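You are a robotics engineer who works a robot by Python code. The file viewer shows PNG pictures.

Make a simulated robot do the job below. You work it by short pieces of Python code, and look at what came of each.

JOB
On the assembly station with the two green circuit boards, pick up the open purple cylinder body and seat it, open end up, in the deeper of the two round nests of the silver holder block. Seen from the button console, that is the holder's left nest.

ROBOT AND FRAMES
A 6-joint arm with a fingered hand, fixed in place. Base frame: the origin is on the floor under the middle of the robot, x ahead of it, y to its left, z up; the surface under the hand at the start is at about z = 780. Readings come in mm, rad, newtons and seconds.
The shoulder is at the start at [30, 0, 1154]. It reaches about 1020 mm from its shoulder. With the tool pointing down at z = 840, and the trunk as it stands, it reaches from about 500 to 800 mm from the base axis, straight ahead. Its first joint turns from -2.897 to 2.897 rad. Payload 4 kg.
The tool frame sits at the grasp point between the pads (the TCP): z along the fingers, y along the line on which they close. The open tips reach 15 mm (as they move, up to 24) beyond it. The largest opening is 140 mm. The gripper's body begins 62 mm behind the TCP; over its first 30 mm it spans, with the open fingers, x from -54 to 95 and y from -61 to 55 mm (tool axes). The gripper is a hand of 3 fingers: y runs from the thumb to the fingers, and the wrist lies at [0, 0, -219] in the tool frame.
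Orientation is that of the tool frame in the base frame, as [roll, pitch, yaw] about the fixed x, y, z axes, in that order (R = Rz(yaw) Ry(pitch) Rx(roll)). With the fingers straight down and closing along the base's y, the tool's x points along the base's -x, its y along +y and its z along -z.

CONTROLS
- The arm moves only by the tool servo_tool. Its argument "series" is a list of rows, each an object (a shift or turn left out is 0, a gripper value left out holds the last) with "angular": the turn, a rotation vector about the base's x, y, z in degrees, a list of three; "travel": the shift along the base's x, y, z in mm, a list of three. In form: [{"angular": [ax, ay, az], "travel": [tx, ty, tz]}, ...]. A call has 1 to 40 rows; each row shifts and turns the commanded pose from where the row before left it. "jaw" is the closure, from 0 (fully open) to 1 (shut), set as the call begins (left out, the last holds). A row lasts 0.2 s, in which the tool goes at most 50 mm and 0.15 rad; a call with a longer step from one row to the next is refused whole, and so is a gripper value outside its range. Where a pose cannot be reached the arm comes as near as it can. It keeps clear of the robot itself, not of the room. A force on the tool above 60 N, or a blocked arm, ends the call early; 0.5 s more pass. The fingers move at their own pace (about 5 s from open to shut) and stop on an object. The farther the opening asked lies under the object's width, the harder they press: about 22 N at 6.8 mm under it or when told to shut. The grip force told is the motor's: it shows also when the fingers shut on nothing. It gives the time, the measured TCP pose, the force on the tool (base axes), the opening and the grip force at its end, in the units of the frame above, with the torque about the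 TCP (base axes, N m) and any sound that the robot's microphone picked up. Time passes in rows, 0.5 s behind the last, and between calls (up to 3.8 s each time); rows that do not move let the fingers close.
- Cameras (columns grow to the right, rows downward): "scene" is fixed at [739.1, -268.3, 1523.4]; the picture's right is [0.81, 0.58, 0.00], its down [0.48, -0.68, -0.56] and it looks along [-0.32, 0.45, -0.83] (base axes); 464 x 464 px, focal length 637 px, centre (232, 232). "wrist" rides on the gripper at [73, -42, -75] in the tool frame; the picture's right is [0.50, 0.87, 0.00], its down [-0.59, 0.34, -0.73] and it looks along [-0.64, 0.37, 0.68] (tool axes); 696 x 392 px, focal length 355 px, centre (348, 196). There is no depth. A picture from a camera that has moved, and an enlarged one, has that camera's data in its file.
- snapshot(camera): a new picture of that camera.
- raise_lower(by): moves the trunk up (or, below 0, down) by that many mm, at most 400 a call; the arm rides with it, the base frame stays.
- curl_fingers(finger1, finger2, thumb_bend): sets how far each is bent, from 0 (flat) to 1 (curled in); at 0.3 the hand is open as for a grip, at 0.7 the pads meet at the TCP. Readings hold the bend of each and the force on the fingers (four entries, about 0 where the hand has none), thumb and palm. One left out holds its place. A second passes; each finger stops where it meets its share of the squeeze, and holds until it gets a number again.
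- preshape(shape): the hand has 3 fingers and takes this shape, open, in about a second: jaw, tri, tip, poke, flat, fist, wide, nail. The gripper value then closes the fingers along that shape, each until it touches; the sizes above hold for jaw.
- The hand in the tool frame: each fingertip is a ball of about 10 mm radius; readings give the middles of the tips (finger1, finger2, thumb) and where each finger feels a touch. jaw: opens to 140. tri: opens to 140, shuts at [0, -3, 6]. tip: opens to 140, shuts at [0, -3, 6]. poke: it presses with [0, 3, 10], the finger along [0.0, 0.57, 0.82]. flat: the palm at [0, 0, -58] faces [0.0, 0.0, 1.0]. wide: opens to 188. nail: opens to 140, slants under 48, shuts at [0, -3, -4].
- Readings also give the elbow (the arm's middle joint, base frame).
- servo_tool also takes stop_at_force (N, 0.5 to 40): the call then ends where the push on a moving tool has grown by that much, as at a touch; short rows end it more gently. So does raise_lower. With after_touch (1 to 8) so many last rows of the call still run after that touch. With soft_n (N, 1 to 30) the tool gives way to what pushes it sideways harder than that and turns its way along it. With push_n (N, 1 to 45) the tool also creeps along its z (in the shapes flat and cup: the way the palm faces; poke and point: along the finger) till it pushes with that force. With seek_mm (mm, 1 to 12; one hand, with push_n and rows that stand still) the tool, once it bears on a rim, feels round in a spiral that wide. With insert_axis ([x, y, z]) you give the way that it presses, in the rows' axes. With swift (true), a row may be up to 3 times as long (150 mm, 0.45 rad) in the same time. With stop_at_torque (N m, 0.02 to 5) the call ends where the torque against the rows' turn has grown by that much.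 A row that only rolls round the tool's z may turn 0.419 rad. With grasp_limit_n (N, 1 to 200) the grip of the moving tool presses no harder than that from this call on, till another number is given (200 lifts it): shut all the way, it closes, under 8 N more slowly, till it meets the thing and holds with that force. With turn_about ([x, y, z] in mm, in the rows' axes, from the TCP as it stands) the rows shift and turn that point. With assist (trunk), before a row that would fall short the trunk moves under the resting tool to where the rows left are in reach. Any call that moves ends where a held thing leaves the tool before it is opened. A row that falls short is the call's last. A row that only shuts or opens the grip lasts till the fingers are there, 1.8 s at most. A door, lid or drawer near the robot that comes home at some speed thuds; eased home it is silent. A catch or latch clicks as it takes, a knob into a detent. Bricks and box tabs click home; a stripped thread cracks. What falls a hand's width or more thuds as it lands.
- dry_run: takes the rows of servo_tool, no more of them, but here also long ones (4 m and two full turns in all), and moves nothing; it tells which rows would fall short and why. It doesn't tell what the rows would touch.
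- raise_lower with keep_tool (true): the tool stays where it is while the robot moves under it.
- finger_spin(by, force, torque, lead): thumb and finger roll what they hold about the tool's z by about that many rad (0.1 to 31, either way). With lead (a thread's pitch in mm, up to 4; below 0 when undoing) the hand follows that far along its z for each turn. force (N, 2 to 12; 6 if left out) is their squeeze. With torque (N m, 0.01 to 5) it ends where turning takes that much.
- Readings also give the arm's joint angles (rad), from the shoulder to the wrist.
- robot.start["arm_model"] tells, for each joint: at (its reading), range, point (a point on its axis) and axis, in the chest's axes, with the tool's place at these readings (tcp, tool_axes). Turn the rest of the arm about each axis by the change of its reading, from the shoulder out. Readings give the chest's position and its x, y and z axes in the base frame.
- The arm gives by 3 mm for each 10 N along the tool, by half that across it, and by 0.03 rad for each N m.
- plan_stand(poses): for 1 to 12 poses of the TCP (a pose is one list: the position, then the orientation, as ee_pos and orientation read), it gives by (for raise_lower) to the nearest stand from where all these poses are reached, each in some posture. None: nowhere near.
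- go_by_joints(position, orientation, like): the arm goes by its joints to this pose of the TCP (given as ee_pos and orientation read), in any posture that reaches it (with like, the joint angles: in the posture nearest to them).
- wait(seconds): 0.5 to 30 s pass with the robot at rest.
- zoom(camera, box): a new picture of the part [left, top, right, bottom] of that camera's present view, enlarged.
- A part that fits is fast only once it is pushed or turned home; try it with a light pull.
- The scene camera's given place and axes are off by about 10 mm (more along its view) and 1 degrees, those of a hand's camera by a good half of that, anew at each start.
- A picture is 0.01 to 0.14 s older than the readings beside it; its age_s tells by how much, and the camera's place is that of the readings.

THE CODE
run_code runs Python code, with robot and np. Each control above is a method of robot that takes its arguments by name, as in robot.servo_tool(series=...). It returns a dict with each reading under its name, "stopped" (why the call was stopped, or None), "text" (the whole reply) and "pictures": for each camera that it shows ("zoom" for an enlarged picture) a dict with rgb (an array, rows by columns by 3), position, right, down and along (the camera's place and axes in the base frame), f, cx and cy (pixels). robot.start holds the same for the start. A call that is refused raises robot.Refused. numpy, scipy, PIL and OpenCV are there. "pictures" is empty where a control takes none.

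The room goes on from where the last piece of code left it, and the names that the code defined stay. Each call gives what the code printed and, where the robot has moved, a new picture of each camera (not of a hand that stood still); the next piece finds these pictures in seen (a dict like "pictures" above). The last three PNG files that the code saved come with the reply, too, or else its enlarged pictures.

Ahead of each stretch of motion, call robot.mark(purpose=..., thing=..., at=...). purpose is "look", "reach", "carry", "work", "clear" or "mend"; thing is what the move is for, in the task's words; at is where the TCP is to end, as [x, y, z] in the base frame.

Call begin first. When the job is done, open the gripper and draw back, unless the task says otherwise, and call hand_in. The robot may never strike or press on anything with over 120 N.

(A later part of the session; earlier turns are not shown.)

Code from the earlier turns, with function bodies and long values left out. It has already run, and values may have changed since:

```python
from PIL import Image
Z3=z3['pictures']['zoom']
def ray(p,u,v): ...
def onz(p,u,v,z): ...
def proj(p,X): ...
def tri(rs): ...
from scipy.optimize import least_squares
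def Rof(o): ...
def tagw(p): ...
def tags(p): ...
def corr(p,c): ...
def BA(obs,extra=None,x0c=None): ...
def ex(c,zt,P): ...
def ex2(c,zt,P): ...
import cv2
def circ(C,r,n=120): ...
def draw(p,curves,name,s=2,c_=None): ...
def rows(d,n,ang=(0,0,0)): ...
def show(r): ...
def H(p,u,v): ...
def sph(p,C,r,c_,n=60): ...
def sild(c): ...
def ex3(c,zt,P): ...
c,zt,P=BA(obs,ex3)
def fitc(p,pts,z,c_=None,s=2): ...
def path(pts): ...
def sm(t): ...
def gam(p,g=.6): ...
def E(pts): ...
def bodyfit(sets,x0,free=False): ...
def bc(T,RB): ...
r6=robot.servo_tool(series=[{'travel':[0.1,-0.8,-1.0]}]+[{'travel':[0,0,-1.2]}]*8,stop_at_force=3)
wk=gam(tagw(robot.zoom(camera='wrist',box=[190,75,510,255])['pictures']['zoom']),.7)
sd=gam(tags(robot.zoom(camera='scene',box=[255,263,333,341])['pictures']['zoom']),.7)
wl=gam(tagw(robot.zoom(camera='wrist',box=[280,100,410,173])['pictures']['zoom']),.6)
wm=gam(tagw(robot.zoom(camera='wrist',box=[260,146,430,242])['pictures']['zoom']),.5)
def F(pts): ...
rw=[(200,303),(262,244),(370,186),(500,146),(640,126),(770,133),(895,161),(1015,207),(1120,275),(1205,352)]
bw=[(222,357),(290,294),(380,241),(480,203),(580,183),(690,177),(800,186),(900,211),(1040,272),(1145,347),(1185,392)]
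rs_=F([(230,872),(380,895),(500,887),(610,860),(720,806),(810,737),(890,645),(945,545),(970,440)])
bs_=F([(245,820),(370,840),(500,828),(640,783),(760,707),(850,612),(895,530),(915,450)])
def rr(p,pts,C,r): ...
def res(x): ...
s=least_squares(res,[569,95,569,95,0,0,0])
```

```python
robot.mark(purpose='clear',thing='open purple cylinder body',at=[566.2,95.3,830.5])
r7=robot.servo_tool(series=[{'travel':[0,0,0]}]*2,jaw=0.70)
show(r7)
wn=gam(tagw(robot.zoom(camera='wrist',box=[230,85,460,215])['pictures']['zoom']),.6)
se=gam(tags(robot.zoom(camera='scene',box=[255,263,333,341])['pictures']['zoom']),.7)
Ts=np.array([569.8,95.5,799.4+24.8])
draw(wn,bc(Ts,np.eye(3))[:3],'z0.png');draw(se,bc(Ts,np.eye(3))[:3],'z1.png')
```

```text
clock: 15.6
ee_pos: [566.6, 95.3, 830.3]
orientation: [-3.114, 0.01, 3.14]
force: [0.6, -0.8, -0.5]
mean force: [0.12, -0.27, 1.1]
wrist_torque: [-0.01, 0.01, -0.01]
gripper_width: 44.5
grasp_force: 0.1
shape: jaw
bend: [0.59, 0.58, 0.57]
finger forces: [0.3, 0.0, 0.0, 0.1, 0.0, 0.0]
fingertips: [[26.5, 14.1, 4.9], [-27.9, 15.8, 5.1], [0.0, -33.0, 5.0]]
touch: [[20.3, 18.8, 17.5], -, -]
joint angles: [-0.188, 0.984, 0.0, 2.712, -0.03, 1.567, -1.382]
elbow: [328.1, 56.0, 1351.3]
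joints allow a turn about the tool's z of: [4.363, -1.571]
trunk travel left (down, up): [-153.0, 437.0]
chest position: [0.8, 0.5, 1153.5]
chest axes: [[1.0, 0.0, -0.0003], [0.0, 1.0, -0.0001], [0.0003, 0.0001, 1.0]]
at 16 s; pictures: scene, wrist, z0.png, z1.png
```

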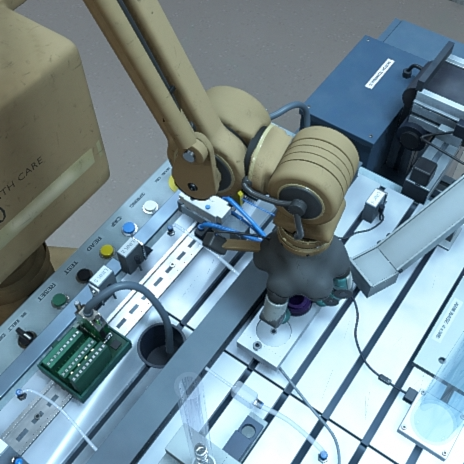

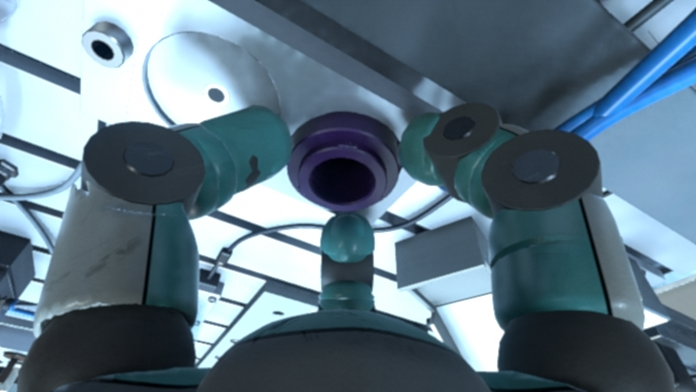

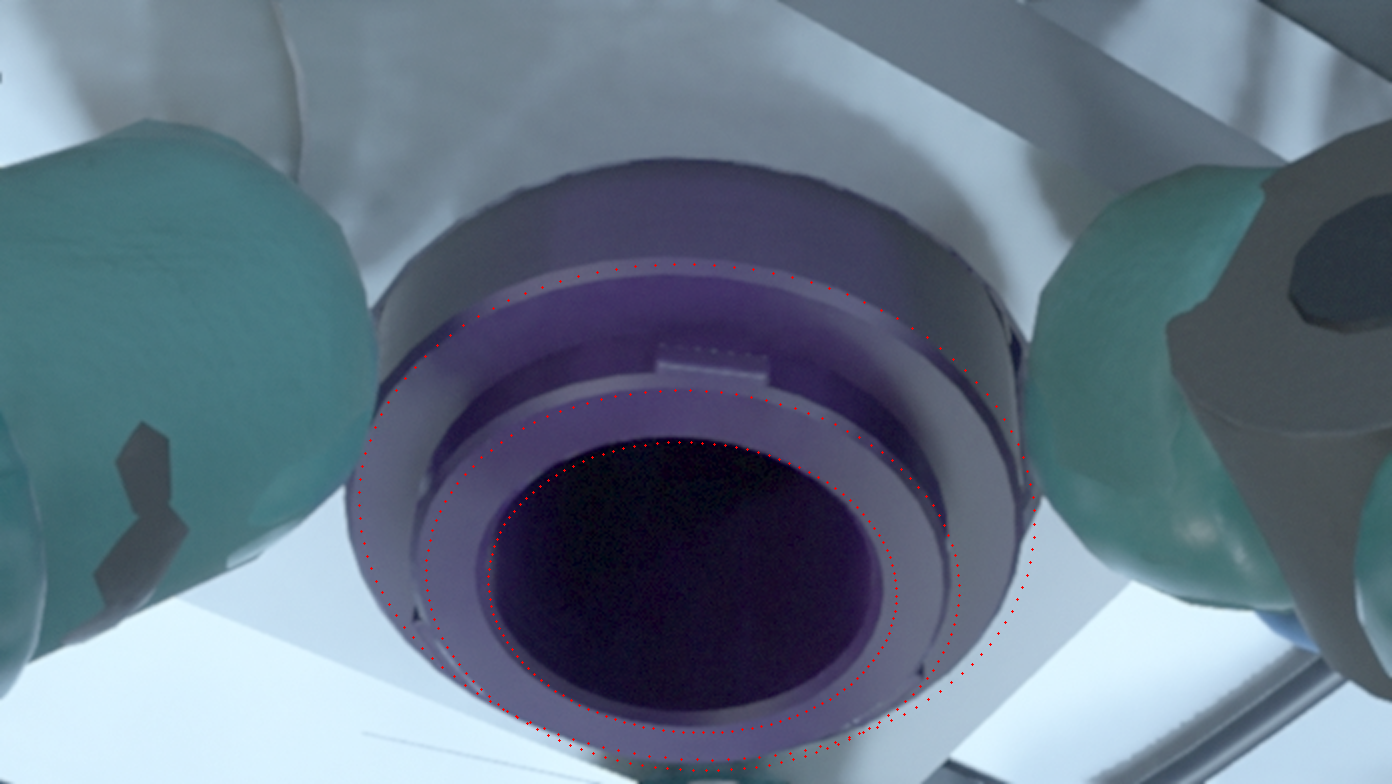

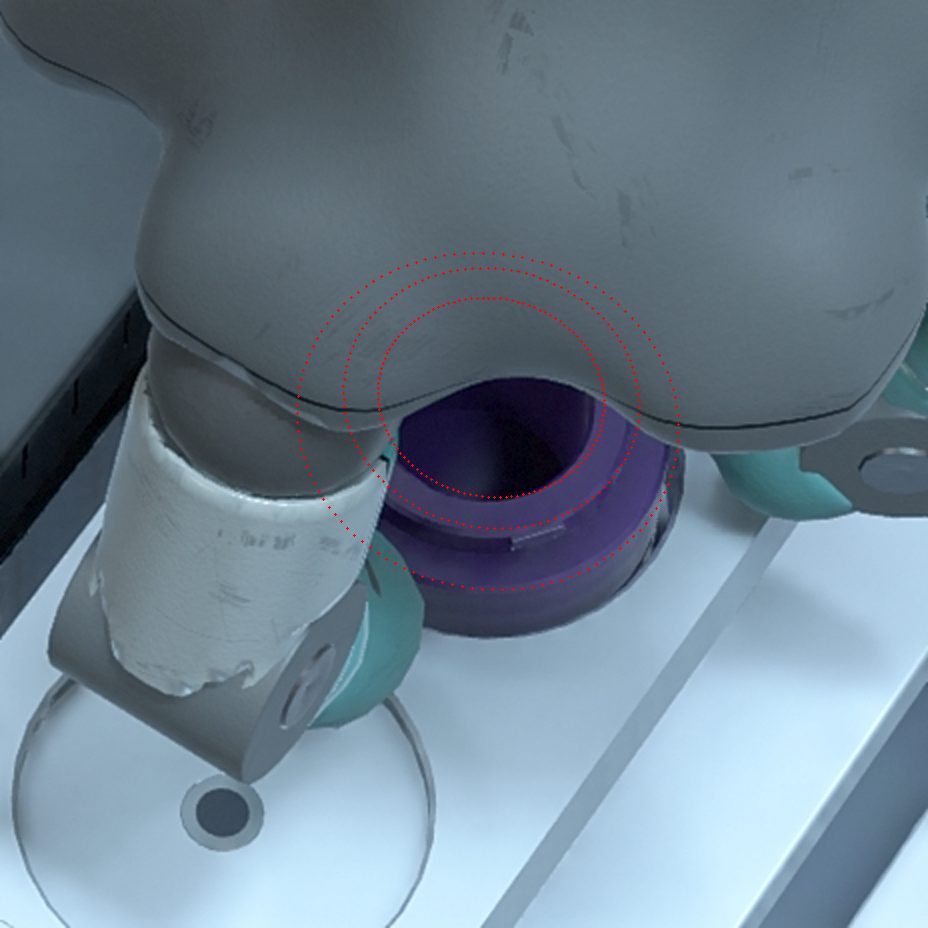

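```python
b3=[(680,436),(560,464),(495,520),(475,580),(500,650),(590,712),(690,725),(790,705),(860,655),(882,590),(855,510),(780,455)]
s3=[(680,256),(550,276),(440,332),(347,500),(800,275),(915,330),(1019,520)]
T,RB=bodyfit([(wn,b3,0,11.73),(wn,s3,-4.8,19.85)],[569,95,824])
if abs(T[2]-824.2)<1.5 and RB[2,2]>np.cos(np.radians(2)):
    robot.mark(purpose='clear',thing='open purple cylinder body',at=[566,115,990])
    t=np.linspace(0,1,17)
    z=160*(0.6*sm(t)+0.4*np.sin(t*np.pi/2));h=sm((t-.3)/.7)
    ser=path(np.stack([0*t,20*h,z],1))
    for s_,k in zip(ser,np.diff(h)): s_['angular']=[1.7*k,0.6*k,0]
    r8=robot.servo_tool(series=ser,jaw=0.0);show(r8)
    sf=gam(tags(robot.zoom(camera='scene',box=[255,263,333,341])['pictures']['zoom']),.8)
    draw(sf,[],'z0.png')
```

```text
top [570.15  94.93 823.74] tilt [-1.62 -1.17] bottom [570.66  94.23 798.96] rms 0.089
[-0.   -0.07 -0.02  0.1   0.11  0.08 -0.19 -0.03  0.12 -0.11 -0.06  0.04
  0.13  0.02 -0.07 -0.16  0.01 -0.01  0.05]
clock: 19.0
ee_pos: [564.9, 114.5, 991.2]
orientation: [-3.139, -0.003, 3.139]
force: [-1.1, -0.2, 0.5]
wrist_torque: [0.02, 0.0, 0.01]
gripper_width: 140.0
grasp_force: 0.0
shape: jaw
bend: [0.3, 0.3, 0.3]
finger forces: [0.0, 0.0, 0.0, 0.0, 0.0, 0.0]
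fingertips: [[66.9, 38.8, 7.5], [-67.0, 38.7, 6.7], [-0.4, -80.4, 6.8]]
joint angles: [-0.213, 0.623, 0.0, 2.365, -0.003, 1.574, -1.358]
elbow: [236.2, 43.6, 1449.4]
joints allow a turn about the tool's z of: [4.363, -1.571]
trunk travel left (down, up): [-153.0, 437.0]
chest position: [0.8, 0.6, 1153.6]
chest axes: [[1.0, 0.0, -0.0003], [0.0, 1.0, -0.0002], [0.0003, 0.0002, 1.0]]
at 19 s; pictures: scene, wrist, z0.png
```

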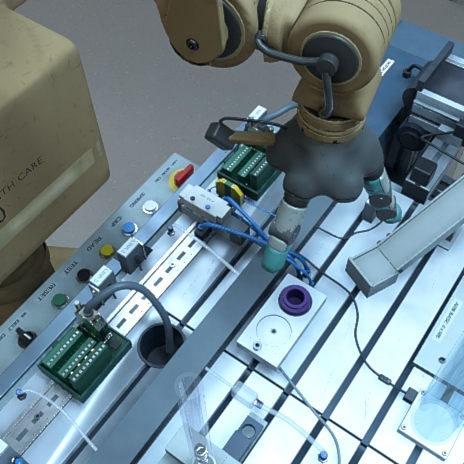

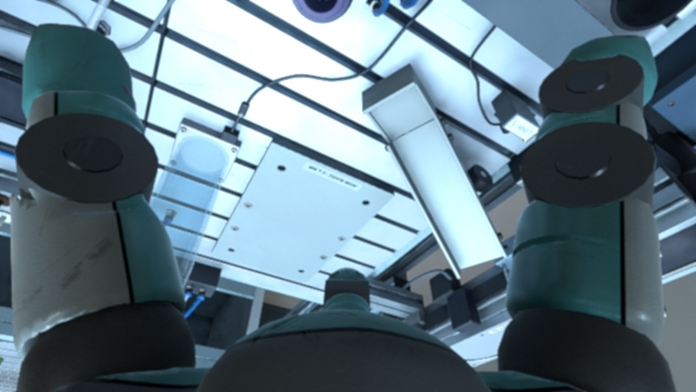

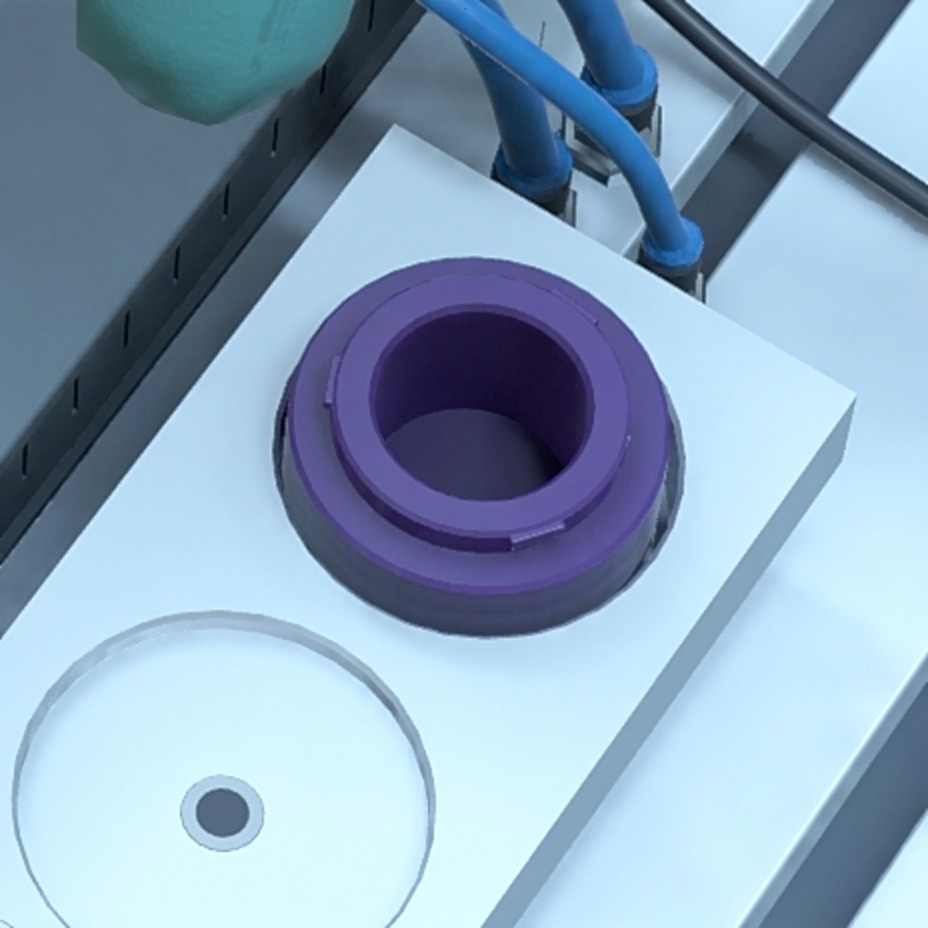

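```python
b4=[(475,304),(410,322),(369,390),(395,462),(488,501),(560,476),(594,410),(560,335)]
f=fitc(sf,b4,824.0);print(f)
draw(sf,bc(np.r_[f[0][:2],824.0],np.eye(3))[:3],'z0.png')
sg=robot.zoom(camera='scene',box=[150,230,384,464])['pictures']['zoom']
Image.fromarray(np.hstack([Z3['rgb'],sg['rgb']])).save('z1.png')
```

```text
(array([569.22,  94.53,  11.64]), np.float64(0.09))
at 19 s; pictures: z0.png, z1.png
```

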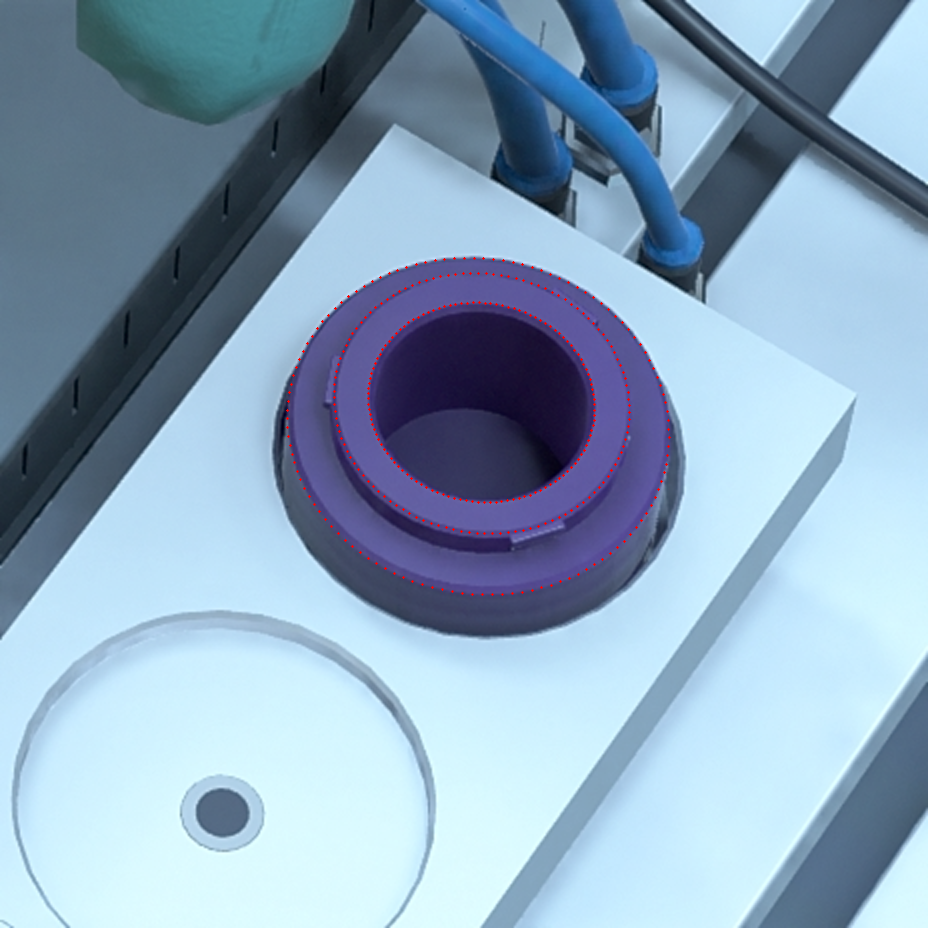

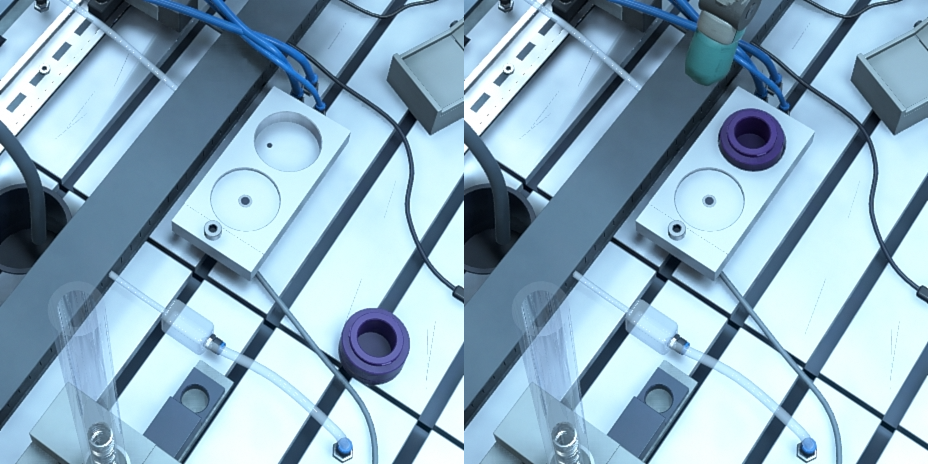

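Request:
hand_in()

```text
Handed in.
```

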